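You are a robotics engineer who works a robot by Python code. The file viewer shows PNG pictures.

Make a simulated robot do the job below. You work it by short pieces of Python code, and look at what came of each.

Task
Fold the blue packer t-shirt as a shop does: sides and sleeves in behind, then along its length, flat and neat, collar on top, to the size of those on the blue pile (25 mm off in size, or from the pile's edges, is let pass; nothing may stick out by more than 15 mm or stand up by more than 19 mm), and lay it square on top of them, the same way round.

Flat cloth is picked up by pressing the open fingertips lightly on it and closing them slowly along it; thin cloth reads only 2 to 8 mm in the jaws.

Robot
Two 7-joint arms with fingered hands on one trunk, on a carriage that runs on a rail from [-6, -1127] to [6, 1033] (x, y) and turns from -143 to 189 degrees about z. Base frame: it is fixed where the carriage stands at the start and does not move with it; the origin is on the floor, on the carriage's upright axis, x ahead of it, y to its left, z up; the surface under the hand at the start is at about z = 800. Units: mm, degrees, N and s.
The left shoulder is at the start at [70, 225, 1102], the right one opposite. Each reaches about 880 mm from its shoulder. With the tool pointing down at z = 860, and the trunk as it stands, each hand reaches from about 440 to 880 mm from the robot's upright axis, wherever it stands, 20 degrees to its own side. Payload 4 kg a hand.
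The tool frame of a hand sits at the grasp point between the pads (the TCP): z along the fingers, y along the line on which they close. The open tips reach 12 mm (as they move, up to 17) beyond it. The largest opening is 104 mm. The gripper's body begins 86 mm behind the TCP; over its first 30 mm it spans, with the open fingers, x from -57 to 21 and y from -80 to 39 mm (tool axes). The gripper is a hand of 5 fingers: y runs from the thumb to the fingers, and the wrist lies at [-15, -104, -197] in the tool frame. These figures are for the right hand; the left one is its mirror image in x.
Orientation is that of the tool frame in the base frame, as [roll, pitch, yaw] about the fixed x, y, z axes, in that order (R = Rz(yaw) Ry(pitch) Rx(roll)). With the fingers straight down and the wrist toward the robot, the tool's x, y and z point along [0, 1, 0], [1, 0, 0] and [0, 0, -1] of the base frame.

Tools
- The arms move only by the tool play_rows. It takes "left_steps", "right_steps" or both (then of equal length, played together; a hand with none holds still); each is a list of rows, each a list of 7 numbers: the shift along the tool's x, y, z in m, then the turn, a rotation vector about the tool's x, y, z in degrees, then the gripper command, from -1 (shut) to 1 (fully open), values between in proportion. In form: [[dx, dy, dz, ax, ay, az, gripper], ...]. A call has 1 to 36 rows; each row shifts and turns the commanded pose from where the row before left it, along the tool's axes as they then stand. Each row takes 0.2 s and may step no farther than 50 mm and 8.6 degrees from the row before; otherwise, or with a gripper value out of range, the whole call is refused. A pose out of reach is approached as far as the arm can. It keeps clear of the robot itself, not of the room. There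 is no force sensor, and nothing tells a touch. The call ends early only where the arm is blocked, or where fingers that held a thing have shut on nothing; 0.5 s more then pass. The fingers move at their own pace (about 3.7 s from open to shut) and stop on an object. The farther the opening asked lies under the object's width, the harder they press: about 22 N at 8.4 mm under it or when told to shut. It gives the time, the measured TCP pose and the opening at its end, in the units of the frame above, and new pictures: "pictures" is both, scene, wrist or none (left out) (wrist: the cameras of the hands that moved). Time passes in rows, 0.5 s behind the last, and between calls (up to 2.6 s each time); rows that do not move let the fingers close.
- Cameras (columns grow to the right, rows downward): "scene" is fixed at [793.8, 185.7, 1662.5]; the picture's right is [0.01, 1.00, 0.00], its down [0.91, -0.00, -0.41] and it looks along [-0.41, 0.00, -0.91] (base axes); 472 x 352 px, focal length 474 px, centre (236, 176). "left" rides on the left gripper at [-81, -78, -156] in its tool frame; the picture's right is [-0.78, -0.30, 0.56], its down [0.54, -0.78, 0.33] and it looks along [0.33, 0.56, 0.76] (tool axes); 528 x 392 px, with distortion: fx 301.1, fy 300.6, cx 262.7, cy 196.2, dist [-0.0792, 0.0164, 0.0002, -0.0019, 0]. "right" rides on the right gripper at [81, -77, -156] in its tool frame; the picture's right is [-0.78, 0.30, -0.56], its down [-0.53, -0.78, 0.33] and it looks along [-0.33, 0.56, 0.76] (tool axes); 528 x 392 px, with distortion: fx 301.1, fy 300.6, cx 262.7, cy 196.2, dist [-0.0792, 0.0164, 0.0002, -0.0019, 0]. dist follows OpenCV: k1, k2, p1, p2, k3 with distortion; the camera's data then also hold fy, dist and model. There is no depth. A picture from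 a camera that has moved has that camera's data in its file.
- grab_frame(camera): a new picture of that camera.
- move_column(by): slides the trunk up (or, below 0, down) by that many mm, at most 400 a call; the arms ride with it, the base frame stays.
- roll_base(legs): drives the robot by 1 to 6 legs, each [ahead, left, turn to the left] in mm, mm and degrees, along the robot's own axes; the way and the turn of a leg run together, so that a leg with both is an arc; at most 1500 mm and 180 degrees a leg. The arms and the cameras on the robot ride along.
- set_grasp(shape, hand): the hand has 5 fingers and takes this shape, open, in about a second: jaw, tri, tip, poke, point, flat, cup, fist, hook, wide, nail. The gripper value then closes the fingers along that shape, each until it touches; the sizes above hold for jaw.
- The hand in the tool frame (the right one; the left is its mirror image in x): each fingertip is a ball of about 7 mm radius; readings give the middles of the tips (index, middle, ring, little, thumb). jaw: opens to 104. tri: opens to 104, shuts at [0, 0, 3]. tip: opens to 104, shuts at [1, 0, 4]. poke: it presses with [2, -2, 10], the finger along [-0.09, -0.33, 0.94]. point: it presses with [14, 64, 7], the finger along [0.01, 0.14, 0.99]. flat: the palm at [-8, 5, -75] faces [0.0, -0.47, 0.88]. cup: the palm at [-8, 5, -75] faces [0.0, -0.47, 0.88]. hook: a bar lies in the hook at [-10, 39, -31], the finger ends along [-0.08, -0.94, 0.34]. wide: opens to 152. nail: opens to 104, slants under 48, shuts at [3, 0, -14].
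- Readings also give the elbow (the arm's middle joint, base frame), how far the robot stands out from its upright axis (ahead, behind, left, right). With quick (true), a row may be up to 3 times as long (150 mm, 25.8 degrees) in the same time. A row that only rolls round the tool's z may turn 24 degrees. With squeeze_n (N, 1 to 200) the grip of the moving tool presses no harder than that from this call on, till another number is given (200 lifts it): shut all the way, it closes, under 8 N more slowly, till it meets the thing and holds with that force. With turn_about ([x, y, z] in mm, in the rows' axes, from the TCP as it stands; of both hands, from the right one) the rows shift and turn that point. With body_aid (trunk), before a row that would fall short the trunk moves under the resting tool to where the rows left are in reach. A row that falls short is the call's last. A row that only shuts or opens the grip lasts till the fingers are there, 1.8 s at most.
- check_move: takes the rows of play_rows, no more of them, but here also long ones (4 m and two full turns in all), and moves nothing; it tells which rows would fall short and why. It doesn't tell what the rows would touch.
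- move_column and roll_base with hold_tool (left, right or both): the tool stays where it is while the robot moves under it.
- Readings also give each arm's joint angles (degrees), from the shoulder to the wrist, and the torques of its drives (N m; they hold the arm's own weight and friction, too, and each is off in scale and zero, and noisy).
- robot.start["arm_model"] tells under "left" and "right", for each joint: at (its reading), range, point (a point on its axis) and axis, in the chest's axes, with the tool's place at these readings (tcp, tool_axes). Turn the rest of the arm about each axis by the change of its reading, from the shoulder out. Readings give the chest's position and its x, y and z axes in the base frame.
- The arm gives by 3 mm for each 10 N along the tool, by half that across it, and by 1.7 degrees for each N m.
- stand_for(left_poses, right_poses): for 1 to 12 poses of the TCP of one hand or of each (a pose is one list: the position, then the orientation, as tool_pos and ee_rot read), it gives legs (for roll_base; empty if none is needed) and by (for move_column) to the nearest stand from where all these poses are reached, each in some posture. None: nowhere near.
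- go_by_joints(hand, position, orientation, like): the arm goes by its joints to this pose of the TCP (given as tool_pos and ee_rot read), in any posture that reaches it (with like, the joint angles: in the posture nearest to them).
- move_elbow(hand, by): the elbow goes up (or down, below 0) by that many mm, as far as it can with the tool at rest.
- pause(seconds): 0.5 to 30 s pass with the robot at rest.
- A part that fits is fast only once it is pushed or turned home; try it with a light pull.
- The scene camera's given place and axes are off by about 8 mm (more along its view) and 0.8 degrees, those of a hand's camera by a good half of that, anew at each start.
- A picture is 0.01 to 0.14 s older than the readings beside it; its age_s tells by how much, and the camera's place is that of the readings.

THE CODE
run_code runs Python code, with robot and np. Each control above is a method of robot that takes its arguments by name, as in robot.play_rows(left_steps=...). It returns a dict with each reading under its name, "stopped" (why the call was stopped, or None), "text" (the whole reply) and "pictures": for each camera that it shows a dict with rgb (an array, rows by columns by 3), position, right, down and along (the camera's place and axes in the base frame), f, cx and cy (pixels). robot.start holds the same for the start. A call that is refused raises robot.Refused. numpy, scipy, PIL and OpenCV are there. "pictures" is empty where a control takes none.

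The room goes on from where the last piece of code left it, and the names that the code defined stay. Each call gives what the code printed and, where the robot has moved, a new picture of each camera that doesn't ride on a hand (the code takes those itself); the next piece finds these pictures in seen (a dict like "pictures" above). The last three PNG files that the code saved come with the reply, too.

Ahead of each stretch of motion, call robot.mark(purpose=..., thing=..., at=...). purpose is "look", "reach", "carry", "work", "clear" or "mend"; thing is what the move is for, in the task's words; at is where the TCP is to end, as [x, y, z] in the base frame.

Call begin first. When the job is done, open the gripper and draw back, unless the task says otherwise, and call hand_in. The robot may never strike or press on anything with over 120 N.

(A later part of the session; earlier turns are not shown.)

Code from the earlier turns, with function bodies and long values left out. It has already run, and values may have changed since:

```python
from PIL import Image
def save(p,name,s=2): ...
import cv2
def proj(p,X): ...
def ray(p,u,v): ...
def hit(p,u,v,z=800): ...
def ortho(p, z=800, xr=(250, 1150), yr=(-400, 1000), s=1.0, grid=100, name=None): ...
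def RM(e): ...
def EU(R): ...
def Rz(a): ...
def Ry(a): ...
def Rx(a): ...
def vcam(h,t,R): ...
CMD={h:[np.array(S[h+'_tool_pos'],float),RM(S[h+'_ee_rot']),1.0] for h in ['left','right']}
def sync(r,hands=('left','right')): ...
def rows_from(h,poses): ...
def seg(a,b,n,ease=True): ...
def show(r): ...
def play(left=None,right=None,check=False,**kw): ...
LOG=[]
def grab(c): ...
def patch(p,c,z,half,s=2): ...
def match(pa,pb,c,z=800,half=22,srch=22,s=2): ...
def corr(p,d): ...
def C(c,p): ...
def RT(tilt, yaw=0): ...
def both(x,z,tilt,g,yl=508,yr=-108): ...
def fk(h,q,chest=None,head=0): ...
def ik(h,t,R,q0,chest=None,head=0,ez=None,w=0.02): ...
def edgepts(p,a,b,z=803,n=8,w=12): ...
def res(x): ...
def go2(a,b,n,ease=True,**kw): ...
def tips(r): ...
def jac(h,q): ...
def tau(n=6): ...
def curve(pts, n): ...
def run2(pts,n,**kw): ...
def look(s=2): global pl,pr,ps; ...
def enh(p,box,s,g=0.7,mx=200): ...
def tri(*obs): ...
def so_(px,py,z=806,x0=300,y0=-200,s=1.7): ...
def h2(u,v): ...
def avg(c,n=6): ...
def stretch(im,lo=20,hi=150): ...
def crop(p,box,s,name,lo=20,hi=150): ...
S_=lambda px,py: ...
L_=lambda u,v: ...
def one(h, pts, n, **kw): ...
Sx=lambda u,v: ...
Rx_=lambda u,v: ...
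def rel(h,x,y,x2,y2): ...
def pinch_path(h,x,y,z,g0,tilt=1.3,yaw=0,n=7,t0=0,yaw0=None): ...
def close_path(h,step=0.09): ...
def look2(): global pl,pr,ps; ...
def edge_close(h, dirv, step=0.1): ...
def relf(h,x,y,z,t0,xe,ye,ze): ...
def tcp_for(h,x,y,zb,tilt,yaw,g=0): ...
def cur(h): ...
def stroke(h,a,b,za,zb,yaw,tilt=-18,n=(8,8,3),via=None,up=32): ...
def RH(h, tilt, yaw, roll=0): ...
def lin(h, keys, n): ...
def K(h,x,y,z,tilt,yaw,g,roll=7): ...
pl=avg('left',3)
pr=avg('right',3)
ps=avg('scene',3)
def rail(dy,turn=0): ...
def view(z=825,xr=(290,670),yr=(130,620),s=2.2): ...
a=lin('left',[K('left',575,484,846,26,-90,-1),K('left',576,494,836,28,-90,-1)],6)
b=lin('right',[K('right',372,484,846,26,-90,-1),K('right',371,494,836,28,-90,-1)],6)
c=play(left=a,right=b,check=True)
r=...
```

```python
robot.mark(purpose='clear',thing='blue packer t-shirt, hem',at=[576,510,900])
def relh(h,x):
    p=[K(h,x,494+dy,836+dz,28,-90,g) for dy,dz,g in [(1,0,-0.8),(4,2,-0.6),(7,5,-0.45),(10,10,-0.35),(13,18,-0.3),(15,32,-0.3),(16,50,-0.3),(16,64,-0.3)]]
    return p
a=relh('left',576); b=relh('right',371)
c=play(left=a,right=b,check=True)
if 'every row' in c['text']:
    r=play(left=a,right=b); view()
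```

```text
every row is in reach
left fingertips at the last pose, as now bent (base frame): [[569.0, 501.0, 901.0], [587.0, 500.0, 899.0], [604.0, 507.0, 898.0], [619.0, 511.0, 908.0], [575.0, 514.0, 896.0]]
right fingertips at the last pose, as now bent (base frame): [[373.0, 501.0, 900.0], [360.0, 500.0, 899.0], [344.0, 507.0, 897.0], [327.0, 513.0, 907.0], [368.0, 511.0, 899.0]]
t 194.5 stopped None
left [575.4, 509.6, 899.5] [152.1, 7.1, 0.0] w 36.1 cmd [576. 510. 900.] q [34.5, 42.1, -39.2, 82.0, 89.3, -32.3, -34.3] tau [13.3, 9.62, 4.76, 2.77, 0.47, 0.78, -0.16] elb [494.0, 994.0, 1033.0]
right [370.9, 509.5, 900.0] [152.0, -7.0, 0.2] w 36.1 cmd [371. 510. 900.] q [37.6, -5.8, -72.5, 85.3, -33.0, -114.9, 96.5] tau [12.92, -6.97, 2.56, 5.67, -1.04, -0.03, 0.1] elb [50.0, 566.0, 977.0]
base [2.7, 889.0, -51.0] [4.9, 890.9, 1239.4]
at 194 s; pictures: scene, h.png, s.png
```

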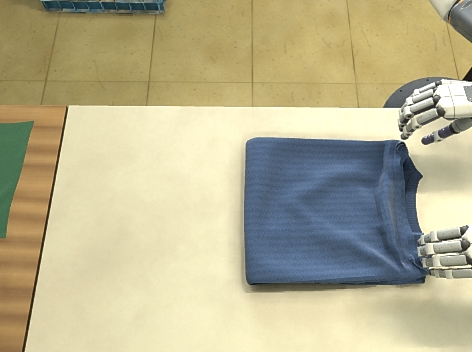

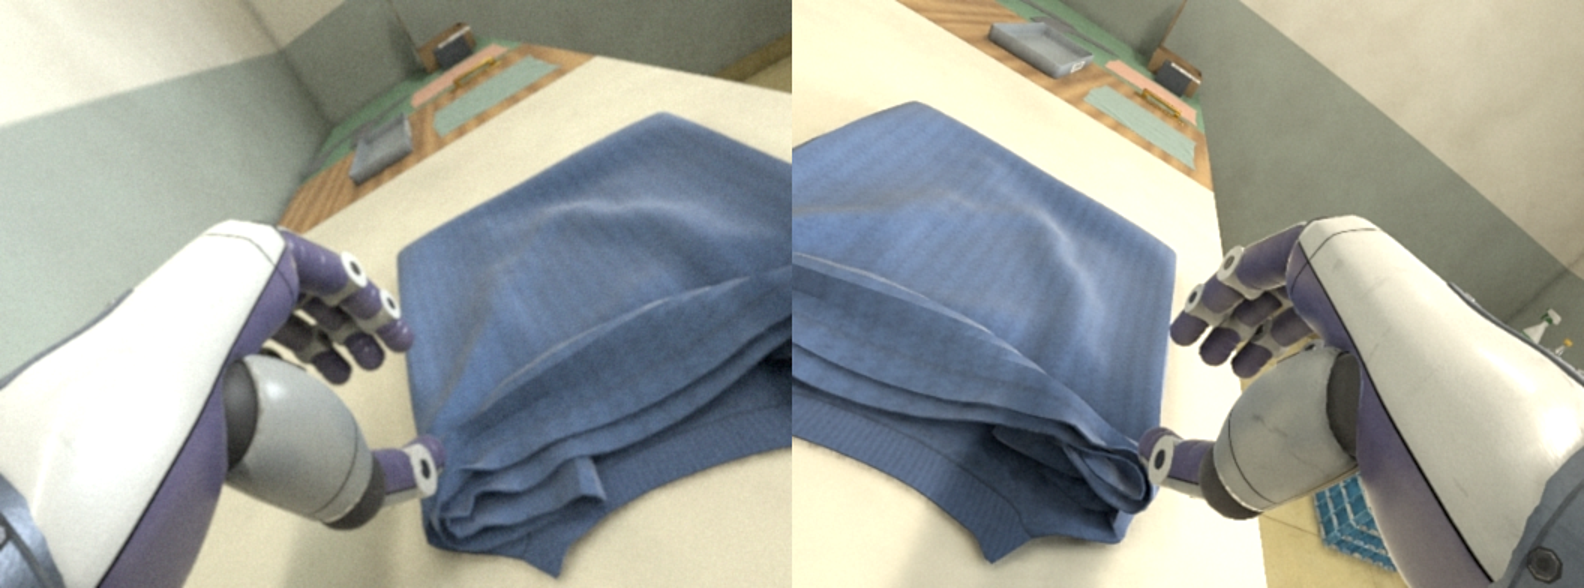

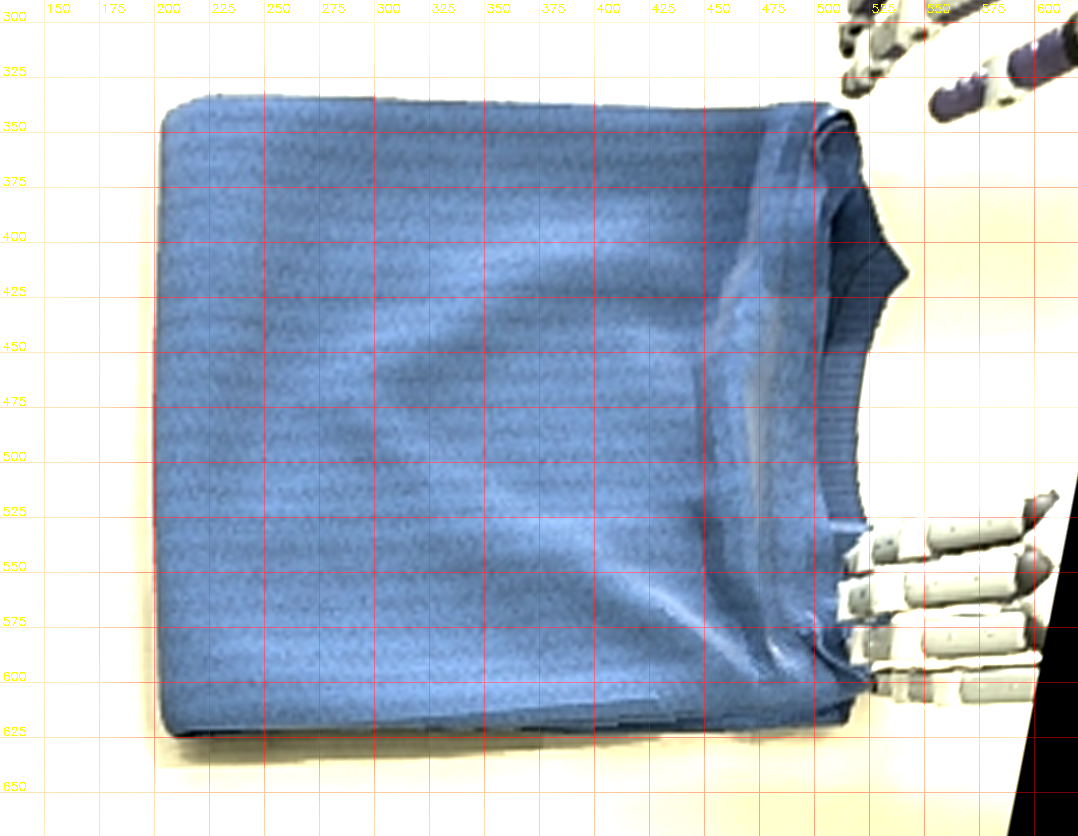

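```python
cs,cl,cr=C('scene',ps),C('left',pl),C('right',pr)
Lh=lambda u,v:((u+.5)/1.5-.5,(v+.5)/1.5-.5); Rh=lambda u,v:((u-792+.5)/1.5-.5,(v+.5)/1.5-.5)
print('near fold corner',tri((cl,*Lh(663,113)),(cr,*Rh(1175,252))),'far',tri((cl,*Lh(400,258)),(cr,*Rh(915,101))))
Sg=lambda px,py: proj(cs,[290+py/2.2,130+px/2.2,825])
print('collar tip near',tri((cs,*Sg(908,273)),(cr,*Rh(992,562))),'far tip',hit(cl,*Lh(557,577),805))
print('hem near corner',tri((cs,*Sg(850,122)),(cr,*Rh(1148,500))))
# silhouette of the fold seen by the hand cameras: height at y=215
for c,uv in [(cl,Lh(530,172)),(cl,Lh(450,222)),(cl,Lh(620,130)),(cr,Rh(1050,172)),(cl,Lh(640,312)),(cr,Rh(940,305))]:
    d=ray(c,*uv); print([np.round(c['position']+d*(y-c['position'][1])/d[1]).tolist() for y in (215,465)])
Ls=[(i,p) for i,(c,p) in enumerate(LOG) if c=='left']
seenp=[]
for i,p in Ls:
    uv=proj(C('left',p),np.array([[770,775,850.],[440,705,850.]]))
    if np.all((uv[0]>0)&(uv[0]<[528,392])) and (not seenp or np.linalg.norm(p['position']-seenp[-1][1]['position'])>5): seenp.append((i,p)); print(i,np.round(p['position']),np.round(uv).tolist())
```

```text
near fold corner (array([333.1, 215.9, 824.9]), np.float64(1.6)) far (array([623.3, 204.5, 823.7]), np.float64(3.2))
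collar tip near (array([403., 552., 803.]), np.float64(1.1)) far tip [556.35203978 552.62717596 805.        ]
hem near corner (array([345.4, 514.9, 829.5]), np.float64(2.2))
[[464.0, 215.0, 837.0], [489.0, 465.0, 938.0]]
[[556.0, 215.0, 832.0], [528.0, 465.0, 936.0]]
[[373.0, 215.0, 829.0], [451.0, 465.0, 934.0]]
[[482.0, 215.0, 836.0], [456.0, 465.0, 937.0]]
[[419.0, 215.0, 614.0], [470.0, 465.0, 843.0]]
[[531.0, 215.0, 621.0], [476.0, 465.0, 846.0]]
1 [ 350.  376. 1235.] [[165.0, 207.0], [220.0, 354.0]]
3 [ 351.  573. 1235.] [[231.0, 156.0], [331.0, 302.0]]
6 [ 464.  558. 1287.] [[407.0, 81.0], [359.0, 282.0]]
7 [ 463.  559. 1352.] [[415.0, 103.0], [372.0, 287.0]]
8 [ 401.  426. 1066.] [[108.0, 184.0], [154.0, 400.0]]
11 [401. 428. 970.] [[46.0, 162.0], [45.0, 424.0]]
14 [ 493.  430. 1106.] [[132.0, 237.0], [206.0, 504.0]]
17 [ 613.  432. 1241.] [[209.0, 316.0], [322.0, 593.0]]
20 [ 511.  431. 1099.] [[171.0, 300.0], [301363.0, 300796.0]]
23 [364. 431. 990.] [[153.0, 226.0], [100.0, 452.0]]
26 [277. 431. 937.] [[144.0, 180.0], [87.0, 322.0]]
29 [ 331.  429. 1040.] [[125.0, 175.0], [139.0, 356.0]]
32 [ 474.  426. 1067.] [[118.0, 231.0], [167.0, 516.0]]
35 [ 606.  425. 1042.] [[89.0, 305.0], [301363.0, 300796.0]]
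38 [605. 424. 971.] [[25.0, 299.0], [301363.0, 300796.0]]
41 [ 402.  430. 1206.] [[175.0, 210.0], [246.0, 383.0]]
44 [ 460.  306. 1006.] [[28.0, 243.0], [301363.0, 300796.0]]
47 [ 470.  311. 1014.] [[34.0, 248.0], [301363.0, 300796.0]]
50 [ 637.  350. 1018.] [[38.0, 353.0], [301363.0, 300796.0]]
56 [608. 372. 969.] [[4.0, 323.0], [301363.0, 300796.0]]
59 [ 496.  399. 1211.] [[196.0, 296.0], [258.0, 548.0]]
65 [ 353.  418. 1066.] [[170.0, 233.0], [166.0, 436.0]]
68 [240. 426. 959.] [[119.0, 146.0], [91.0, 275.0]]
71 [ 357.  403. 1060.] [[117.0, 191.0], [138.0, 383.0]]
77 [ 530.  304. 1137.] [[118.0, 308.0], [301363.0, 300796.0]]
80 [ 344.  308. 1019.] [[93.0, 222.0], [60.0, 415.0]]
83 [ 327.  319. 1076.] [[116.0, 218.0], [114.0, 390.0]]
86 [ 453.  184. 1052.] [[6.0, 19.0], [1.0, 219.0]]
at 194 s; pictures: none, as the robot has not moved
```

```python
def cr_(i,box,s):
    p=LOG[i][1]; im=Image.fromarray(stretch(p['rgb'],5,140)).crop(box); return np.array(im.resize((im.width*s,im.height*s),Image.BICUBIC))
a=cr_(86,(0,0,70,230),4); b=cr_(11,(0,125,120,240),4); c=cr_(68,(70,115,190,230),4)
Image.fromarray(np.hstack([a,np.vstack([b,c])])).save('l.png')
o=[stretch(ortho(C('left',LOG[i][1]),z=856,xr=(400,810),yr=(670,1020),s=1.5,grid=25),5,170) for i in (6,7)]
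Image.fromarray(np.hstack(o)).save('r.png')
p=C('left',LOG[86][1]); print(p['position'])
```

```text
[ 455.62769179  185.17303892 1050.22874978]
at 194 s; pictures: l.png, r.png
```

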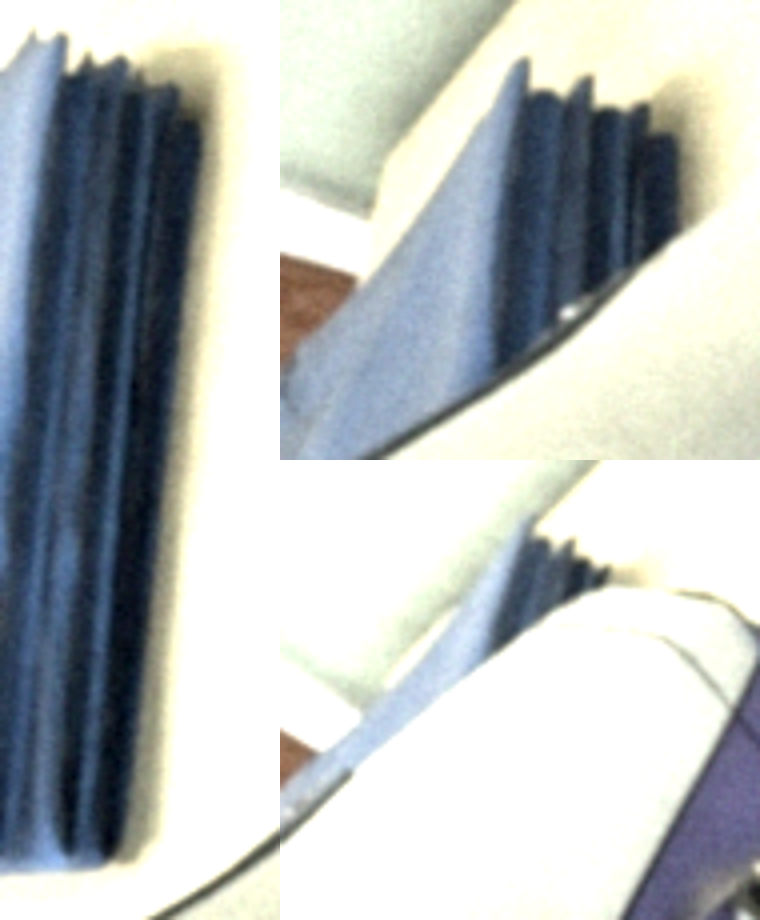

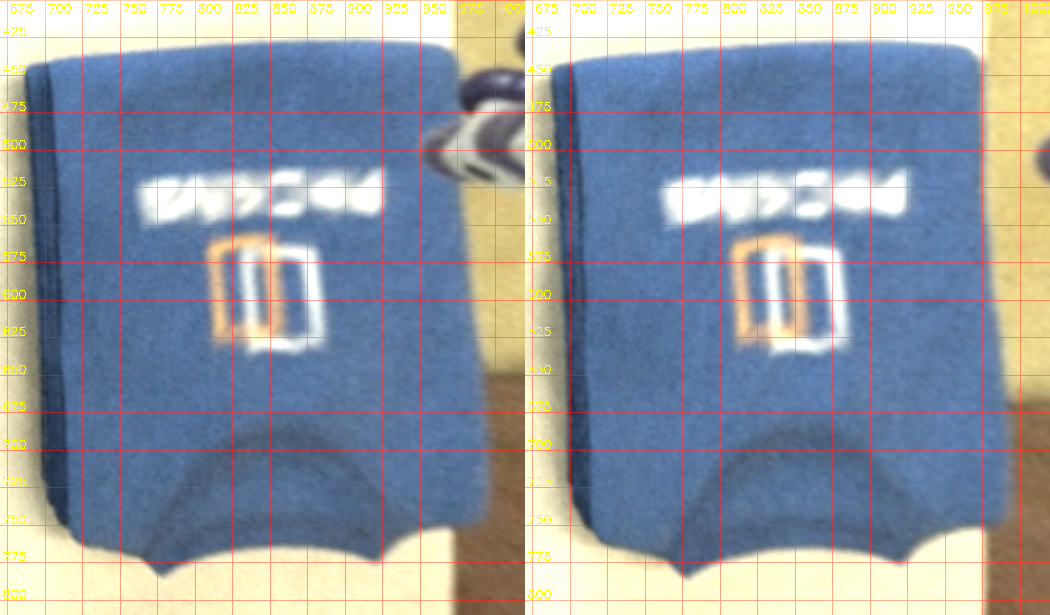

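```python
cL={i:C('left',LOG[i][1]) for i in (3,6,7,11,68,86)}
print('shoulder corner',tri((cL[11],60.8,139.6),(cL[86],15.3,8.6),(cL[68],132,129.6),(cL[6],*proj(cL[6],[762,719,856]))))
print('collar tip',tri((cL[86],8.1,8.1),(cL[6],*proj(cL[6],[783,778,856])),(cL[3],*proj(cL[3],[780,776,856]))))
print('bottom near corner',hit(cL[86],29,214,802),'bottom far',hit(cL[86],49,36,802))
for v in (30,60,100,130,160):
    row=LOG[86][1]['rgb'][v,:40,2].astype(float); row=cv2.GaussianBlur(row[None],(0,0),0.8)[0]; u=np.argmin(np.diff(row[:22]))+.5
    d=ray(cL[86],u,v); o=cL[86]['position']
    for it in range(3):
        X=o+d*((706+(0 if it==0 else (X[0]-445)*0.037))-o[1])/d[1]
    print('top edge',v,u,np.round(X))
robot.mark(purpose='reach',thing='blue packer t-shirt, fold end',at=[584,212,865])
r=robot.roll_base(legs=[rail(-225)]); sync(r); show(r)
a=lin('left',[K('left',582,230,890,8,-90,-0.2),K('left',584,213,868,-2,-90,-0.15)],7)
b=lin('right',[K('right',372,230,890,8,-90,-0.2),K('right',372,213,868,-2,-90,-0.15)],7)
c=play(left=a+[K('left',584,212,811,-2,-90,-0.15)],right=b+[K('right',372,212,811,-2,-90,-0.15)],check=True)
```

```text
shoulder corner (array([762.3, 720.4, 856.9]), np.float64(2.6))
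collar tip (array([792.2, 782.2, 845.9]), np.float64(2.0))
bottom near corner [448.18081303 730.5682198  802.        ] bottom far [752.63621446 729.54060211 802.        ]
top edge 30 11.5 [726. 716. 861.]
top edge 60 7.5 [677. 715. 861.]
top edge 100 5.5 [615. 712. 858.]
top edge 130 1.5 [569. 711. 859.]
top edge 160 16.5 [529. 709. 836.]
t 196.6 stopped None
left [572.8, 283.5, 899.8] [152.1, 7.1, -0.2] w 36.1 cmd [572.8 283.5 899.8] q [34.5, 42.2, -39.1, 82.0, 89.4, -32.3, -34.4] tau [13.08, 8.83, 4.58, 2.56, 0.35, 0.8, -0.1] elb [493.0, 769.0, 1033.0]
right [368.0, 283.8, 899.6] [152.0, -7.1, 0.0] w 36.1 cmd [368.  283.8 899.6] q [37.6, -5.8, -72.7, 85.2, -33.0, -114.9, 96.7] tau [12.49, -5.88, 2.8, 6.05, -0.93, 0.04, 0.05] elb [47.0, 341.0, 977.0]
base [4.7, 667.5, -50.8] [3.0, 666.0, 1239.5]
every row is in reach
left fingertips at the last pose, as now bent (base frame): [[578.0, 188.0, 807.0], [594.0, 187.0, 805.0], [611.0, 186.0, 807.0], [628.0, 185.0, 817.0], [584.0, 238.0, 809.0]]
right fingertips at the last pose, as now bent (base frame): [[379.0, 188.0, 807.0], [362.0, 188.0, 805.0], [345.0, 186.0, 807.0], [328.0, 184.0, 817.0], [372.0, 239.0, 809.0]]
at 197 s; pictures: scene
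```

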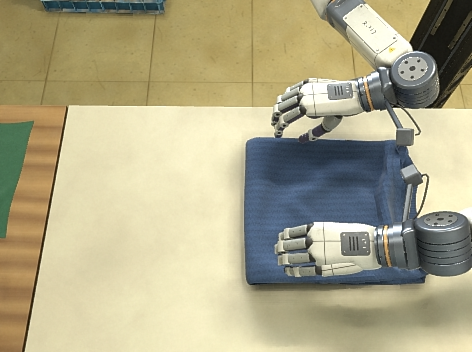

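```python
a=lin('left',[K('left',582,228,888,8,-90,-0.2),K('left',584,213,858,-2,-90,-0.12),K('left',584,213,813,-2.5,-90,-0.12)],12)
b=lin('right',[K('right',372,228,888,8,-90,-0.2),K('right',373,214,858,-2,-90,-0.12),K('right',373,214,812,-2.5,-90,-0.12)],12)
r=play(left=a,right=b); tips(r); look2()
```

```text
t 199.3 stopped None
left [583.7, 213.3, 819.3] [-177.8, 7.0, 0.0] w 45.3 cmd [584. 213. 813.] q [59.4, 16.4, -52.9, 35.1, 77.3, -53.8, -35.2] tau [14.06, 1.2, 1.35, 1.16, 0.14, 0.15, -0.14] elb [468.0, 581.0, 1081.0]
right [372.9, 215.1, 816.6] [-177.8, -7.2, -0.1] w 44.4 cmd [373. 214. 812.] q [38.5, 2.1, -55.9, 78.1, -2.7, -93.6, 91.8] tau [11.47, -3.01, 1.84, 4.33, -0.06, 0.0, -0.13] elb [16.0, 302.0, 979.0]
base [4.7, 667.2, -50.8] [1.3, 668.5, 1239.0]
left tips [[-6.2, 30.0, 4.2], [11.4, 29.5, 3.9], [27.9, 30.4, -0.5], [43.4, 32.2, -12.0], [-0.2, -31.4, 2.9]] z [807.7 805.9 808.2 817.7 810.6]
right tips [[6.0, 29.7, 4.4], [-10.6, 28.7, 4.3], [-27.7, 29.5, 0.4], [-43.3, 33.3, -11.8], [-0.6, -29.8, 3.2]] z [804.9 802.9 804.6 814.6 807.5]
at 201 s; pictures: scene, h.png, s.png
```

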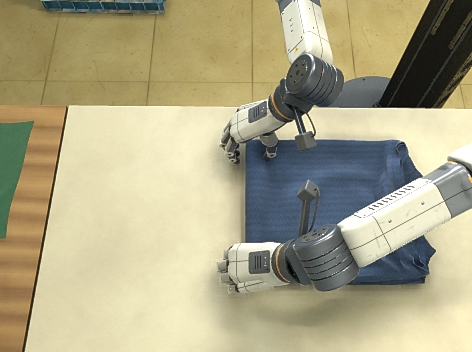

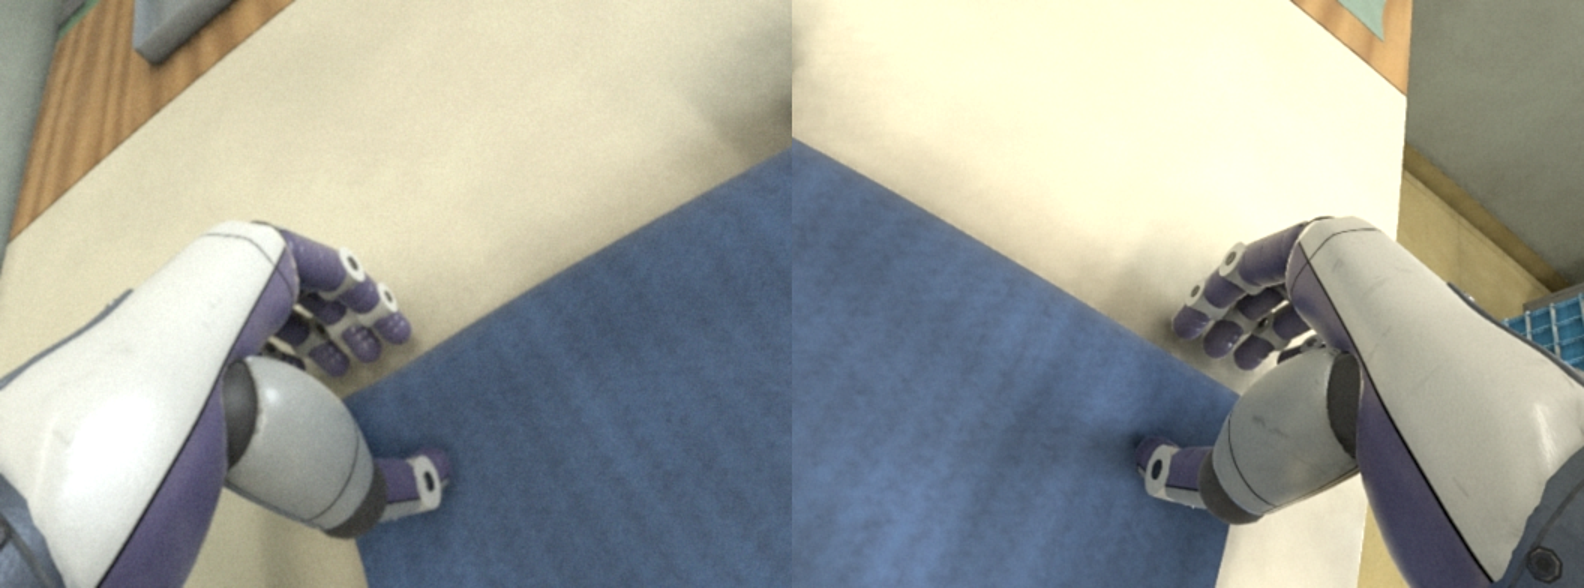

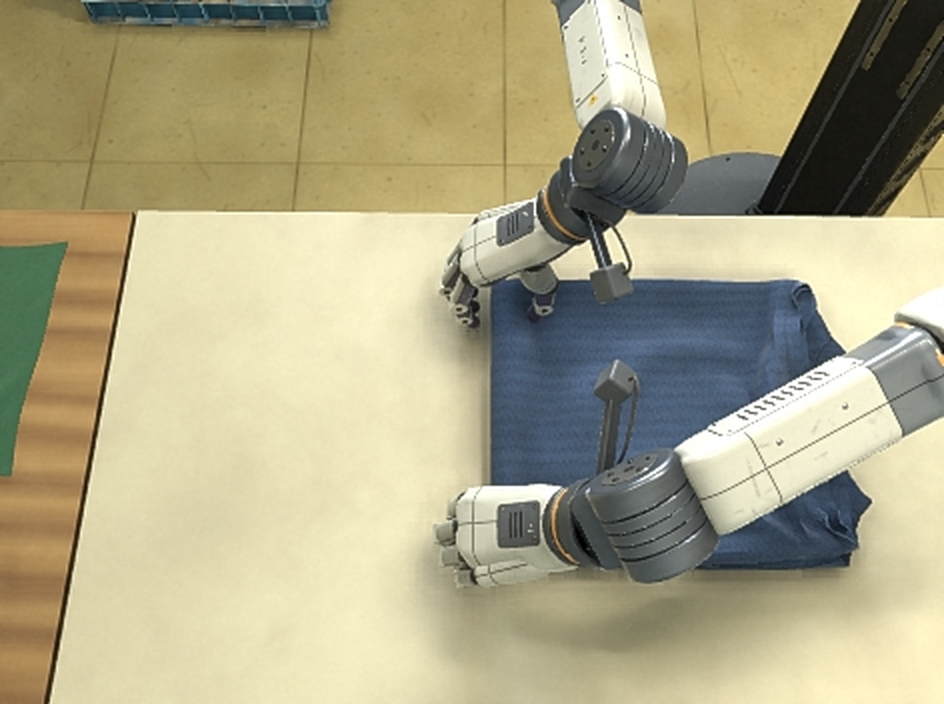

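```python
print(CMD)
look2()
```

```text
{'left': [array([584., 213., 813.]), array([[ 9.92546152e-01, -5.31586610e-03, -1.21753351e-01],
       [ 2.21177243e-16, -9.99048222e-01,  4.36193874e-02],
       [-1.21869343e-01, -4.32942551e-02, -9.91601468e-01]]), -0.12], 'right': [array([373., 214., 812.]), array([[ 9.92546152e-01,  5.31586610e-03,  1.21753351e-01],
       [ 2.19876201e-16, -9.99048222e-01,  4.36193874e-02],
       [ 1.21869343e-01, -4.32942551e-02, -9.91601468e-01]]), -0.12]}
at 204 s; pictures: h.png, s.png
```

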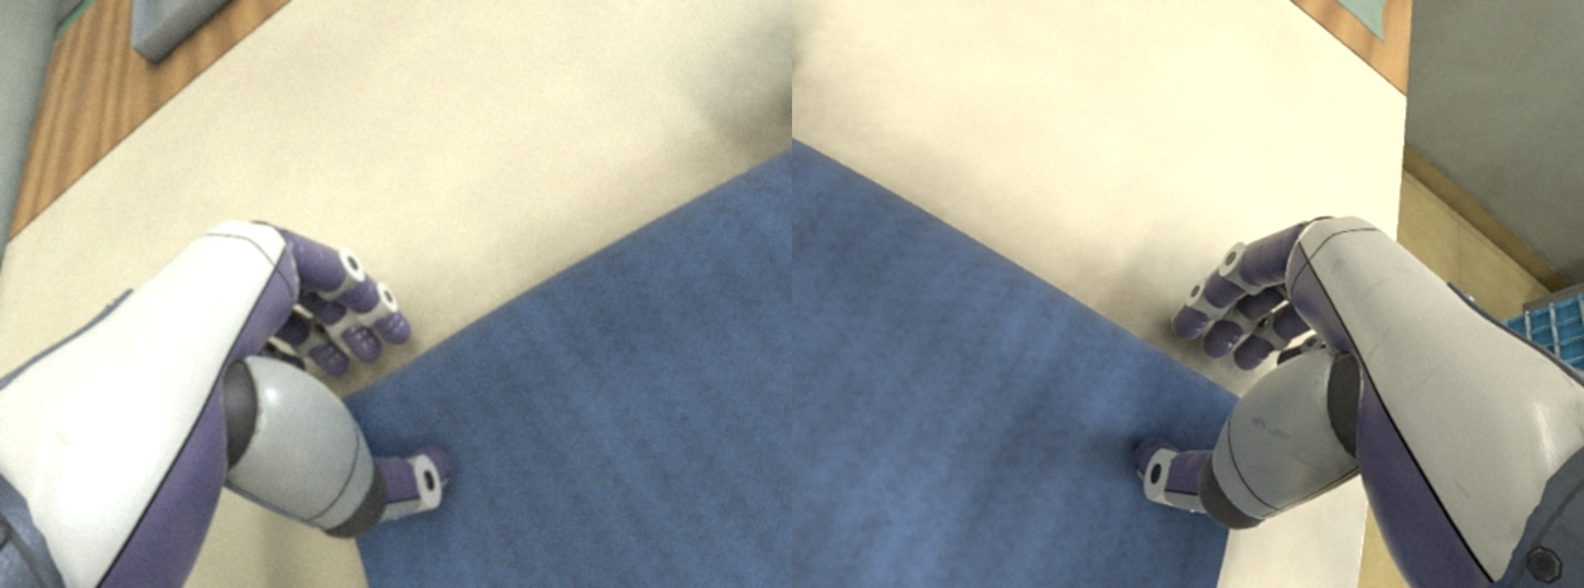

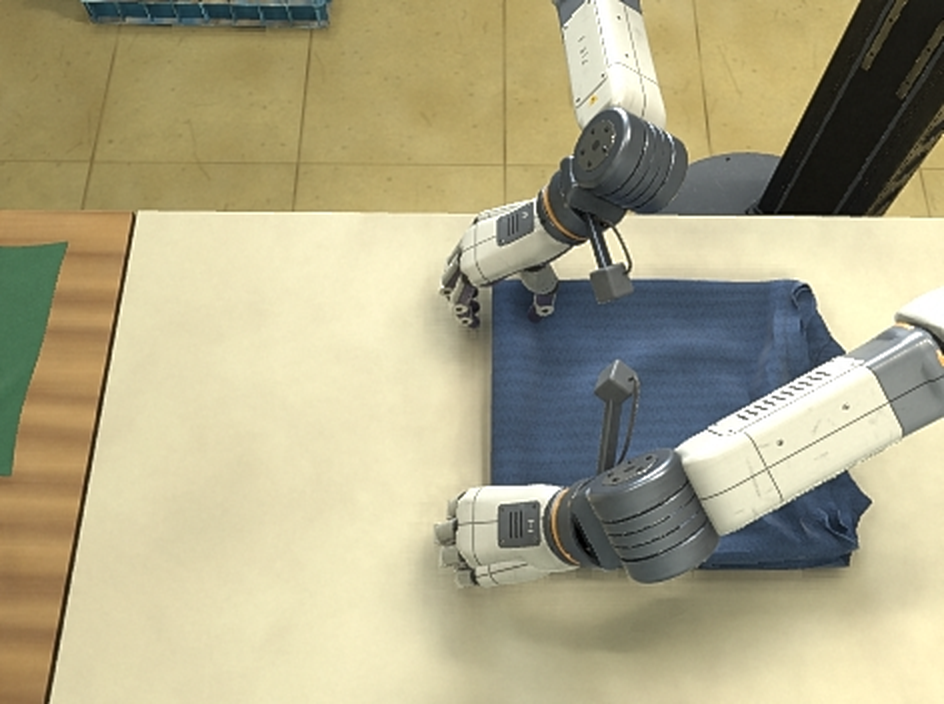

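```python
robot.mark(purpose='reach',thing='blue packer t-shirt (folded), its fold end',at=[584,234,813])
r=play(left=edge_close('left',[0,-1,0]),right=edge_close('right',[0,-1,0]))
look2()
```

```text
t 207.1 stopped None
left [584.0, 232.0, 818.8] [-177.9, 6.9, -0.1] w 6.0 cmd [584.  233.9 813. ] q [56.5, 21.2, -52.9, 43.8, 76.2, -54.2, -31.3] tau [13.53, 3.5, 1.88, 1.21, 0.05, 0.0, -0.25] elb [480.0, 609.0, 1070.0]
right [373.3, 234.2, 815.9] [-178.0, -7.2, -0.1] w 10.3 cmd [373.  234.9 812. ] q [37.2, 1.1, -56.8, 79.8, -4.2, -95.5, 93.0] tau [11.52, -3.94, 1.4, 4.92, 0.24, -0.12, -0.09] elb [17.0, 311.0, 974.0]
base [4.7, 667.1, -50.8] [1.9, 667.6, 1238.7]
at 209 s; pictures: scene, h.png, s.png
```

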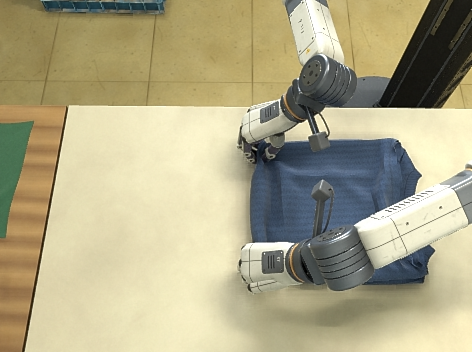

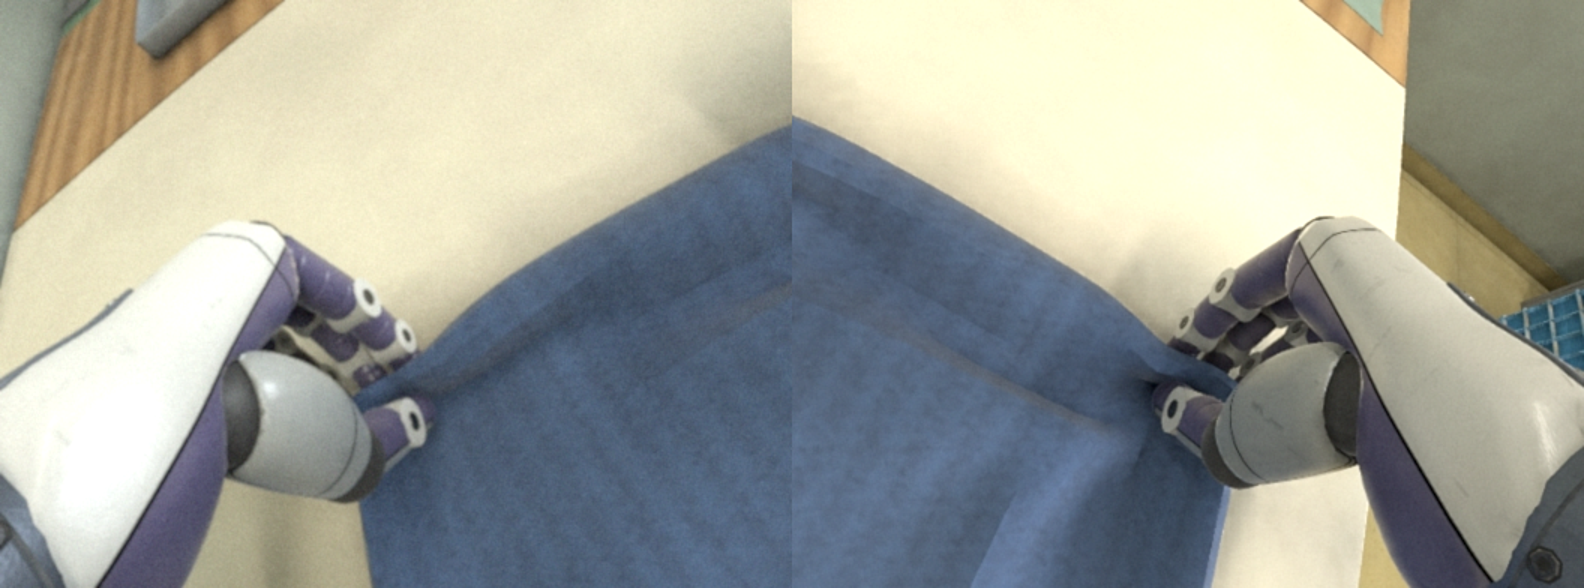

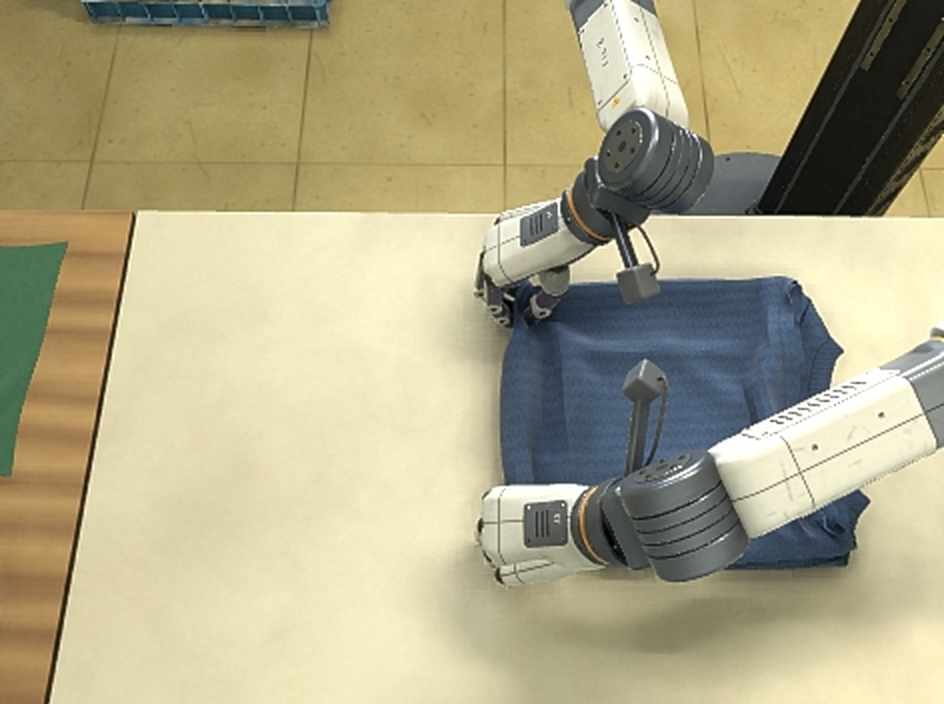

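```python
robot.mark(purpose='carry',thing='blue packer t-shirt (folded), to the blue pile',at=[584,262,910])
L=lin('left',[K('left',584,240,850,-2.5,-90,-1),K('left',584,262,910,0,-90,-1)],7)
Rr=lin('right',[K('right',373,241,850,-2.5,-90,-1),K('right',373,262,910,0,-90,-1)],7)
r=play(left=L,right=Rr)
look2()
```

```text
t 211.4 stopped None
left [584.4, 262.5, 910.3] [-180.0, 6.8, 0.2] w 3.0 cmd [584. 262. 910.] q [57.3, 33.6, -52.7, 66.8, 75.7, -60.4, -17.7] tau [16.74, 4.59, 4.52, 1.81, 0.35, 0.67, -0.16] elb [517.0, 670.0, 1092.0]
right [373.5, 262.1, 910.6] [179.8, -7.0, 0.2] w 2.5 cmd [373. 262. 910.] q [41.7, -1.2, -56.7, 91.1, -4.3, -111.1, 90.6] tau [13.91, -3.49, 2.65, 5.96, -0.77, 0.1, 0.07] elb [40.0, 304.0, 993.0]
base [4.7, 667.1, -50.8] [3.5, 666.6, 1239.3]
at 213 s; pictures: scene, h.png, s.png
```

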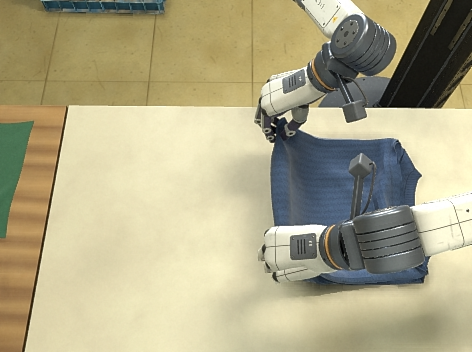

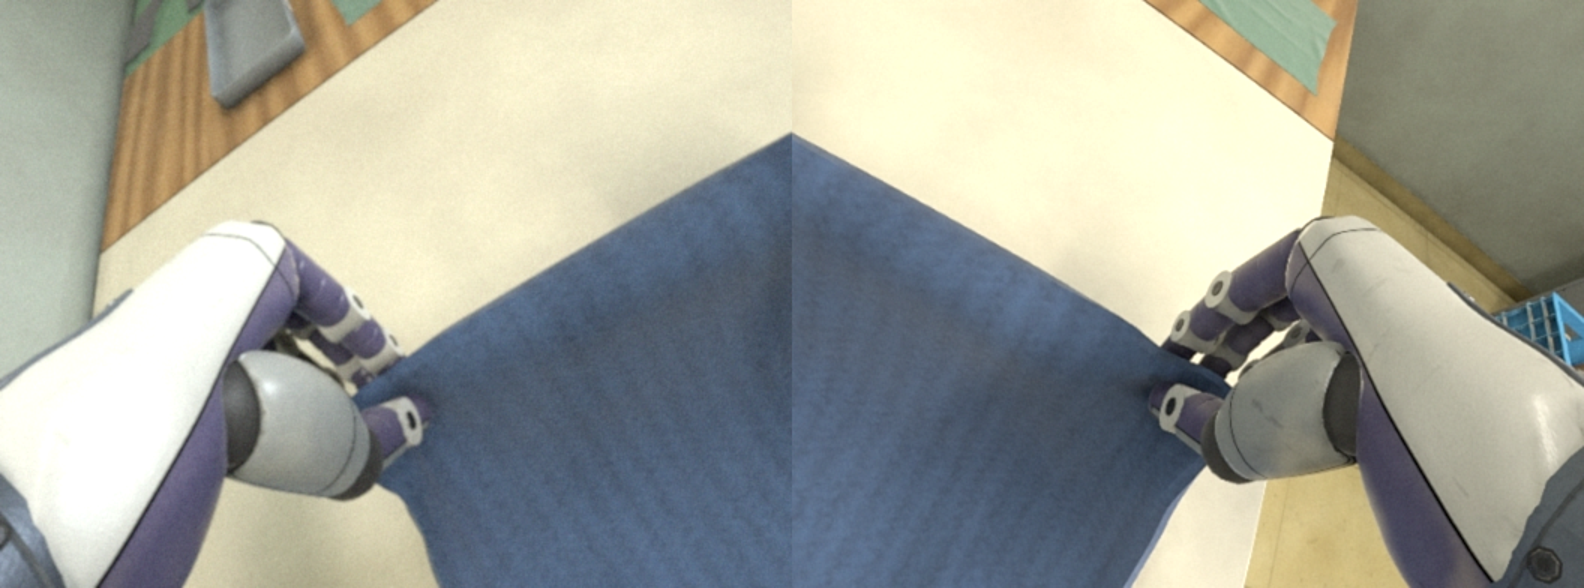

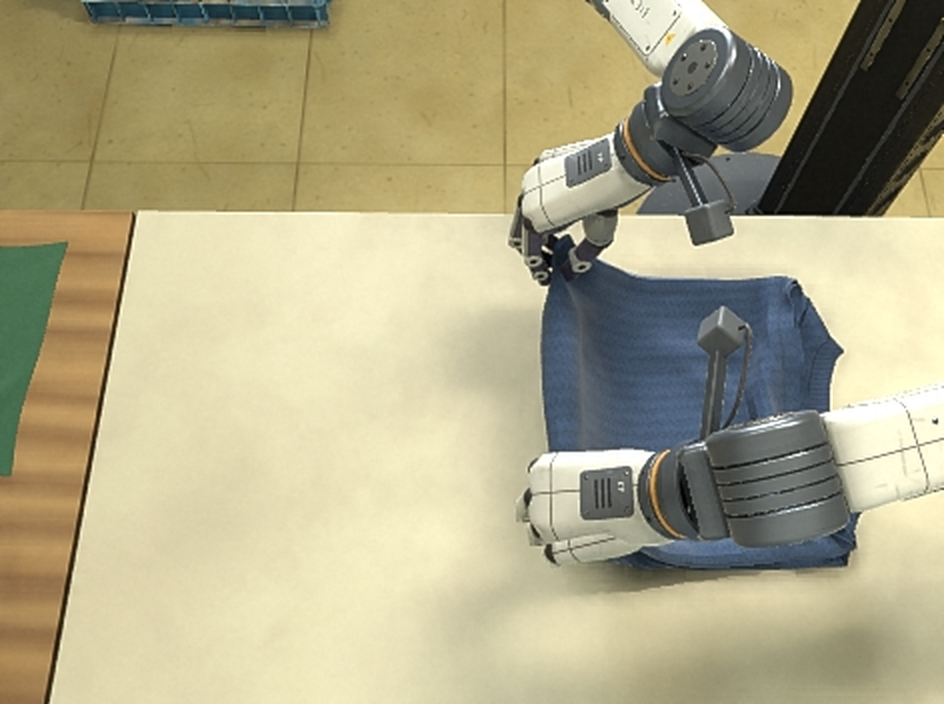

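```python
am=robot.start['arm_model']
print([j['range'] for j in am['right']['joints']] if 'joints' in am['right'] else am['right'])
def pair(cx,cy,z,tilt,yaw,g=-1,sep=211,roll=7):
    lat=np.array([-np.sin(np.radians(yaw)),np.cos(np.radians(yaw))])
    return K('left',cx+lat[0]*sep/2,cy+lat[1]*sep/2,z,tilt,yaw,g,roll),K('right',cx-lat[0]*sep/2,cy-lat[1]*sep/2,z,tilt,yaw,g,roll)
def pairpath(keys,n):
    # keys rows: cx,cy,z,tilt,yaw,g ; first row is the present state
    from scipy.interpolate import PchipInterpolator
    pts=np.array(keys,float); d=np.r_[0,np.cumsum(np.linalg.norm(np.diff(pts[:,:3],axis=0),axis=1)+np.abs(np.diff(pts[:,4]))*2+np.abs(np.diff(pts[:,3]))*1+1e-3)]
    s=np.arange(1,n+1)/n; s=0.5*s+0.5*(3*s*s-2*s**3); c=PchipInterpolator(d/d[-1],pts)(s)
    P=[pair(*q[:5],g=float(np.clip(q[5],-1,1))) for q in c]
    return [p[0] for p in P],[p[1] for p in P]
L,Rr=pairpath([[478.5,262,910,0,-90,-1],[490,300,1000,10,-88,-1],[510,335,1100,20,-82,-1],[530,350,1215,28,-70,-1]],18)
play(left=L,right=Rr,check=True)
```

```text
{'at': [99.8, 21.39, -70.28, 88.56, -115.68, 97.66, -118.87], 'range': [[-66.0, 170.0], [-23.0, 147.0], [-147.0, 147.0], [2.0, 144.0], [-164.0, 164.0], [-115.0, 115.0], [-172.0, 172.0]], 'point': [[70.0, -155.0, 0.0], [70.0, -225.0, 0.0], [163.6, -262.2, 16.2], [387.6, -331.5, 61.7], [436.9, -250.4, 105.1], [503.0, -61.8, 191.0], [536.1, -61.8, 147.1]], 'axis': [[0.0, -1.0, 0.0], [0.1702, 0.0, -0.9854], [0.9175, -0.3648, 0.1585], [-0.2815, -0.3141, 0.9067], [0.3039, 0.8671, 0.3948], [-0.6983, 0.4846, -0.5269], [0.6018, -0.0011, -0.7986]], 'slides': [False, False, False, False, False, False, False], 'tcp': [607.5, -46.9, -6.2], 'tool_axes': [[0.0023, 1.0, 0.0003], [1.0, -0.0023, 0.0], [0.0, 0.0003, -1.0]]}
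every row is in reach
left fingertips at the last pose, as now bent (base frame): [[632.0, 377.0, 1216.0], [643.0, 384.0, 1214.0], [657.0, 394.0, 1212.0], [669.0, 404.0, 1222.0], [625.0, 393.0, 1209.0]]
right fingertips at the last pose, as now bent (base frame): [[442.0, 305.0, 1217.0], [424.0, 302.0, 1215.0], [407.0, 303.0, 1213.0], [389.0, 301.0, 1223.0], [433.0, 321.0, 1211.0]]
at 214 s; pictures: scene
```

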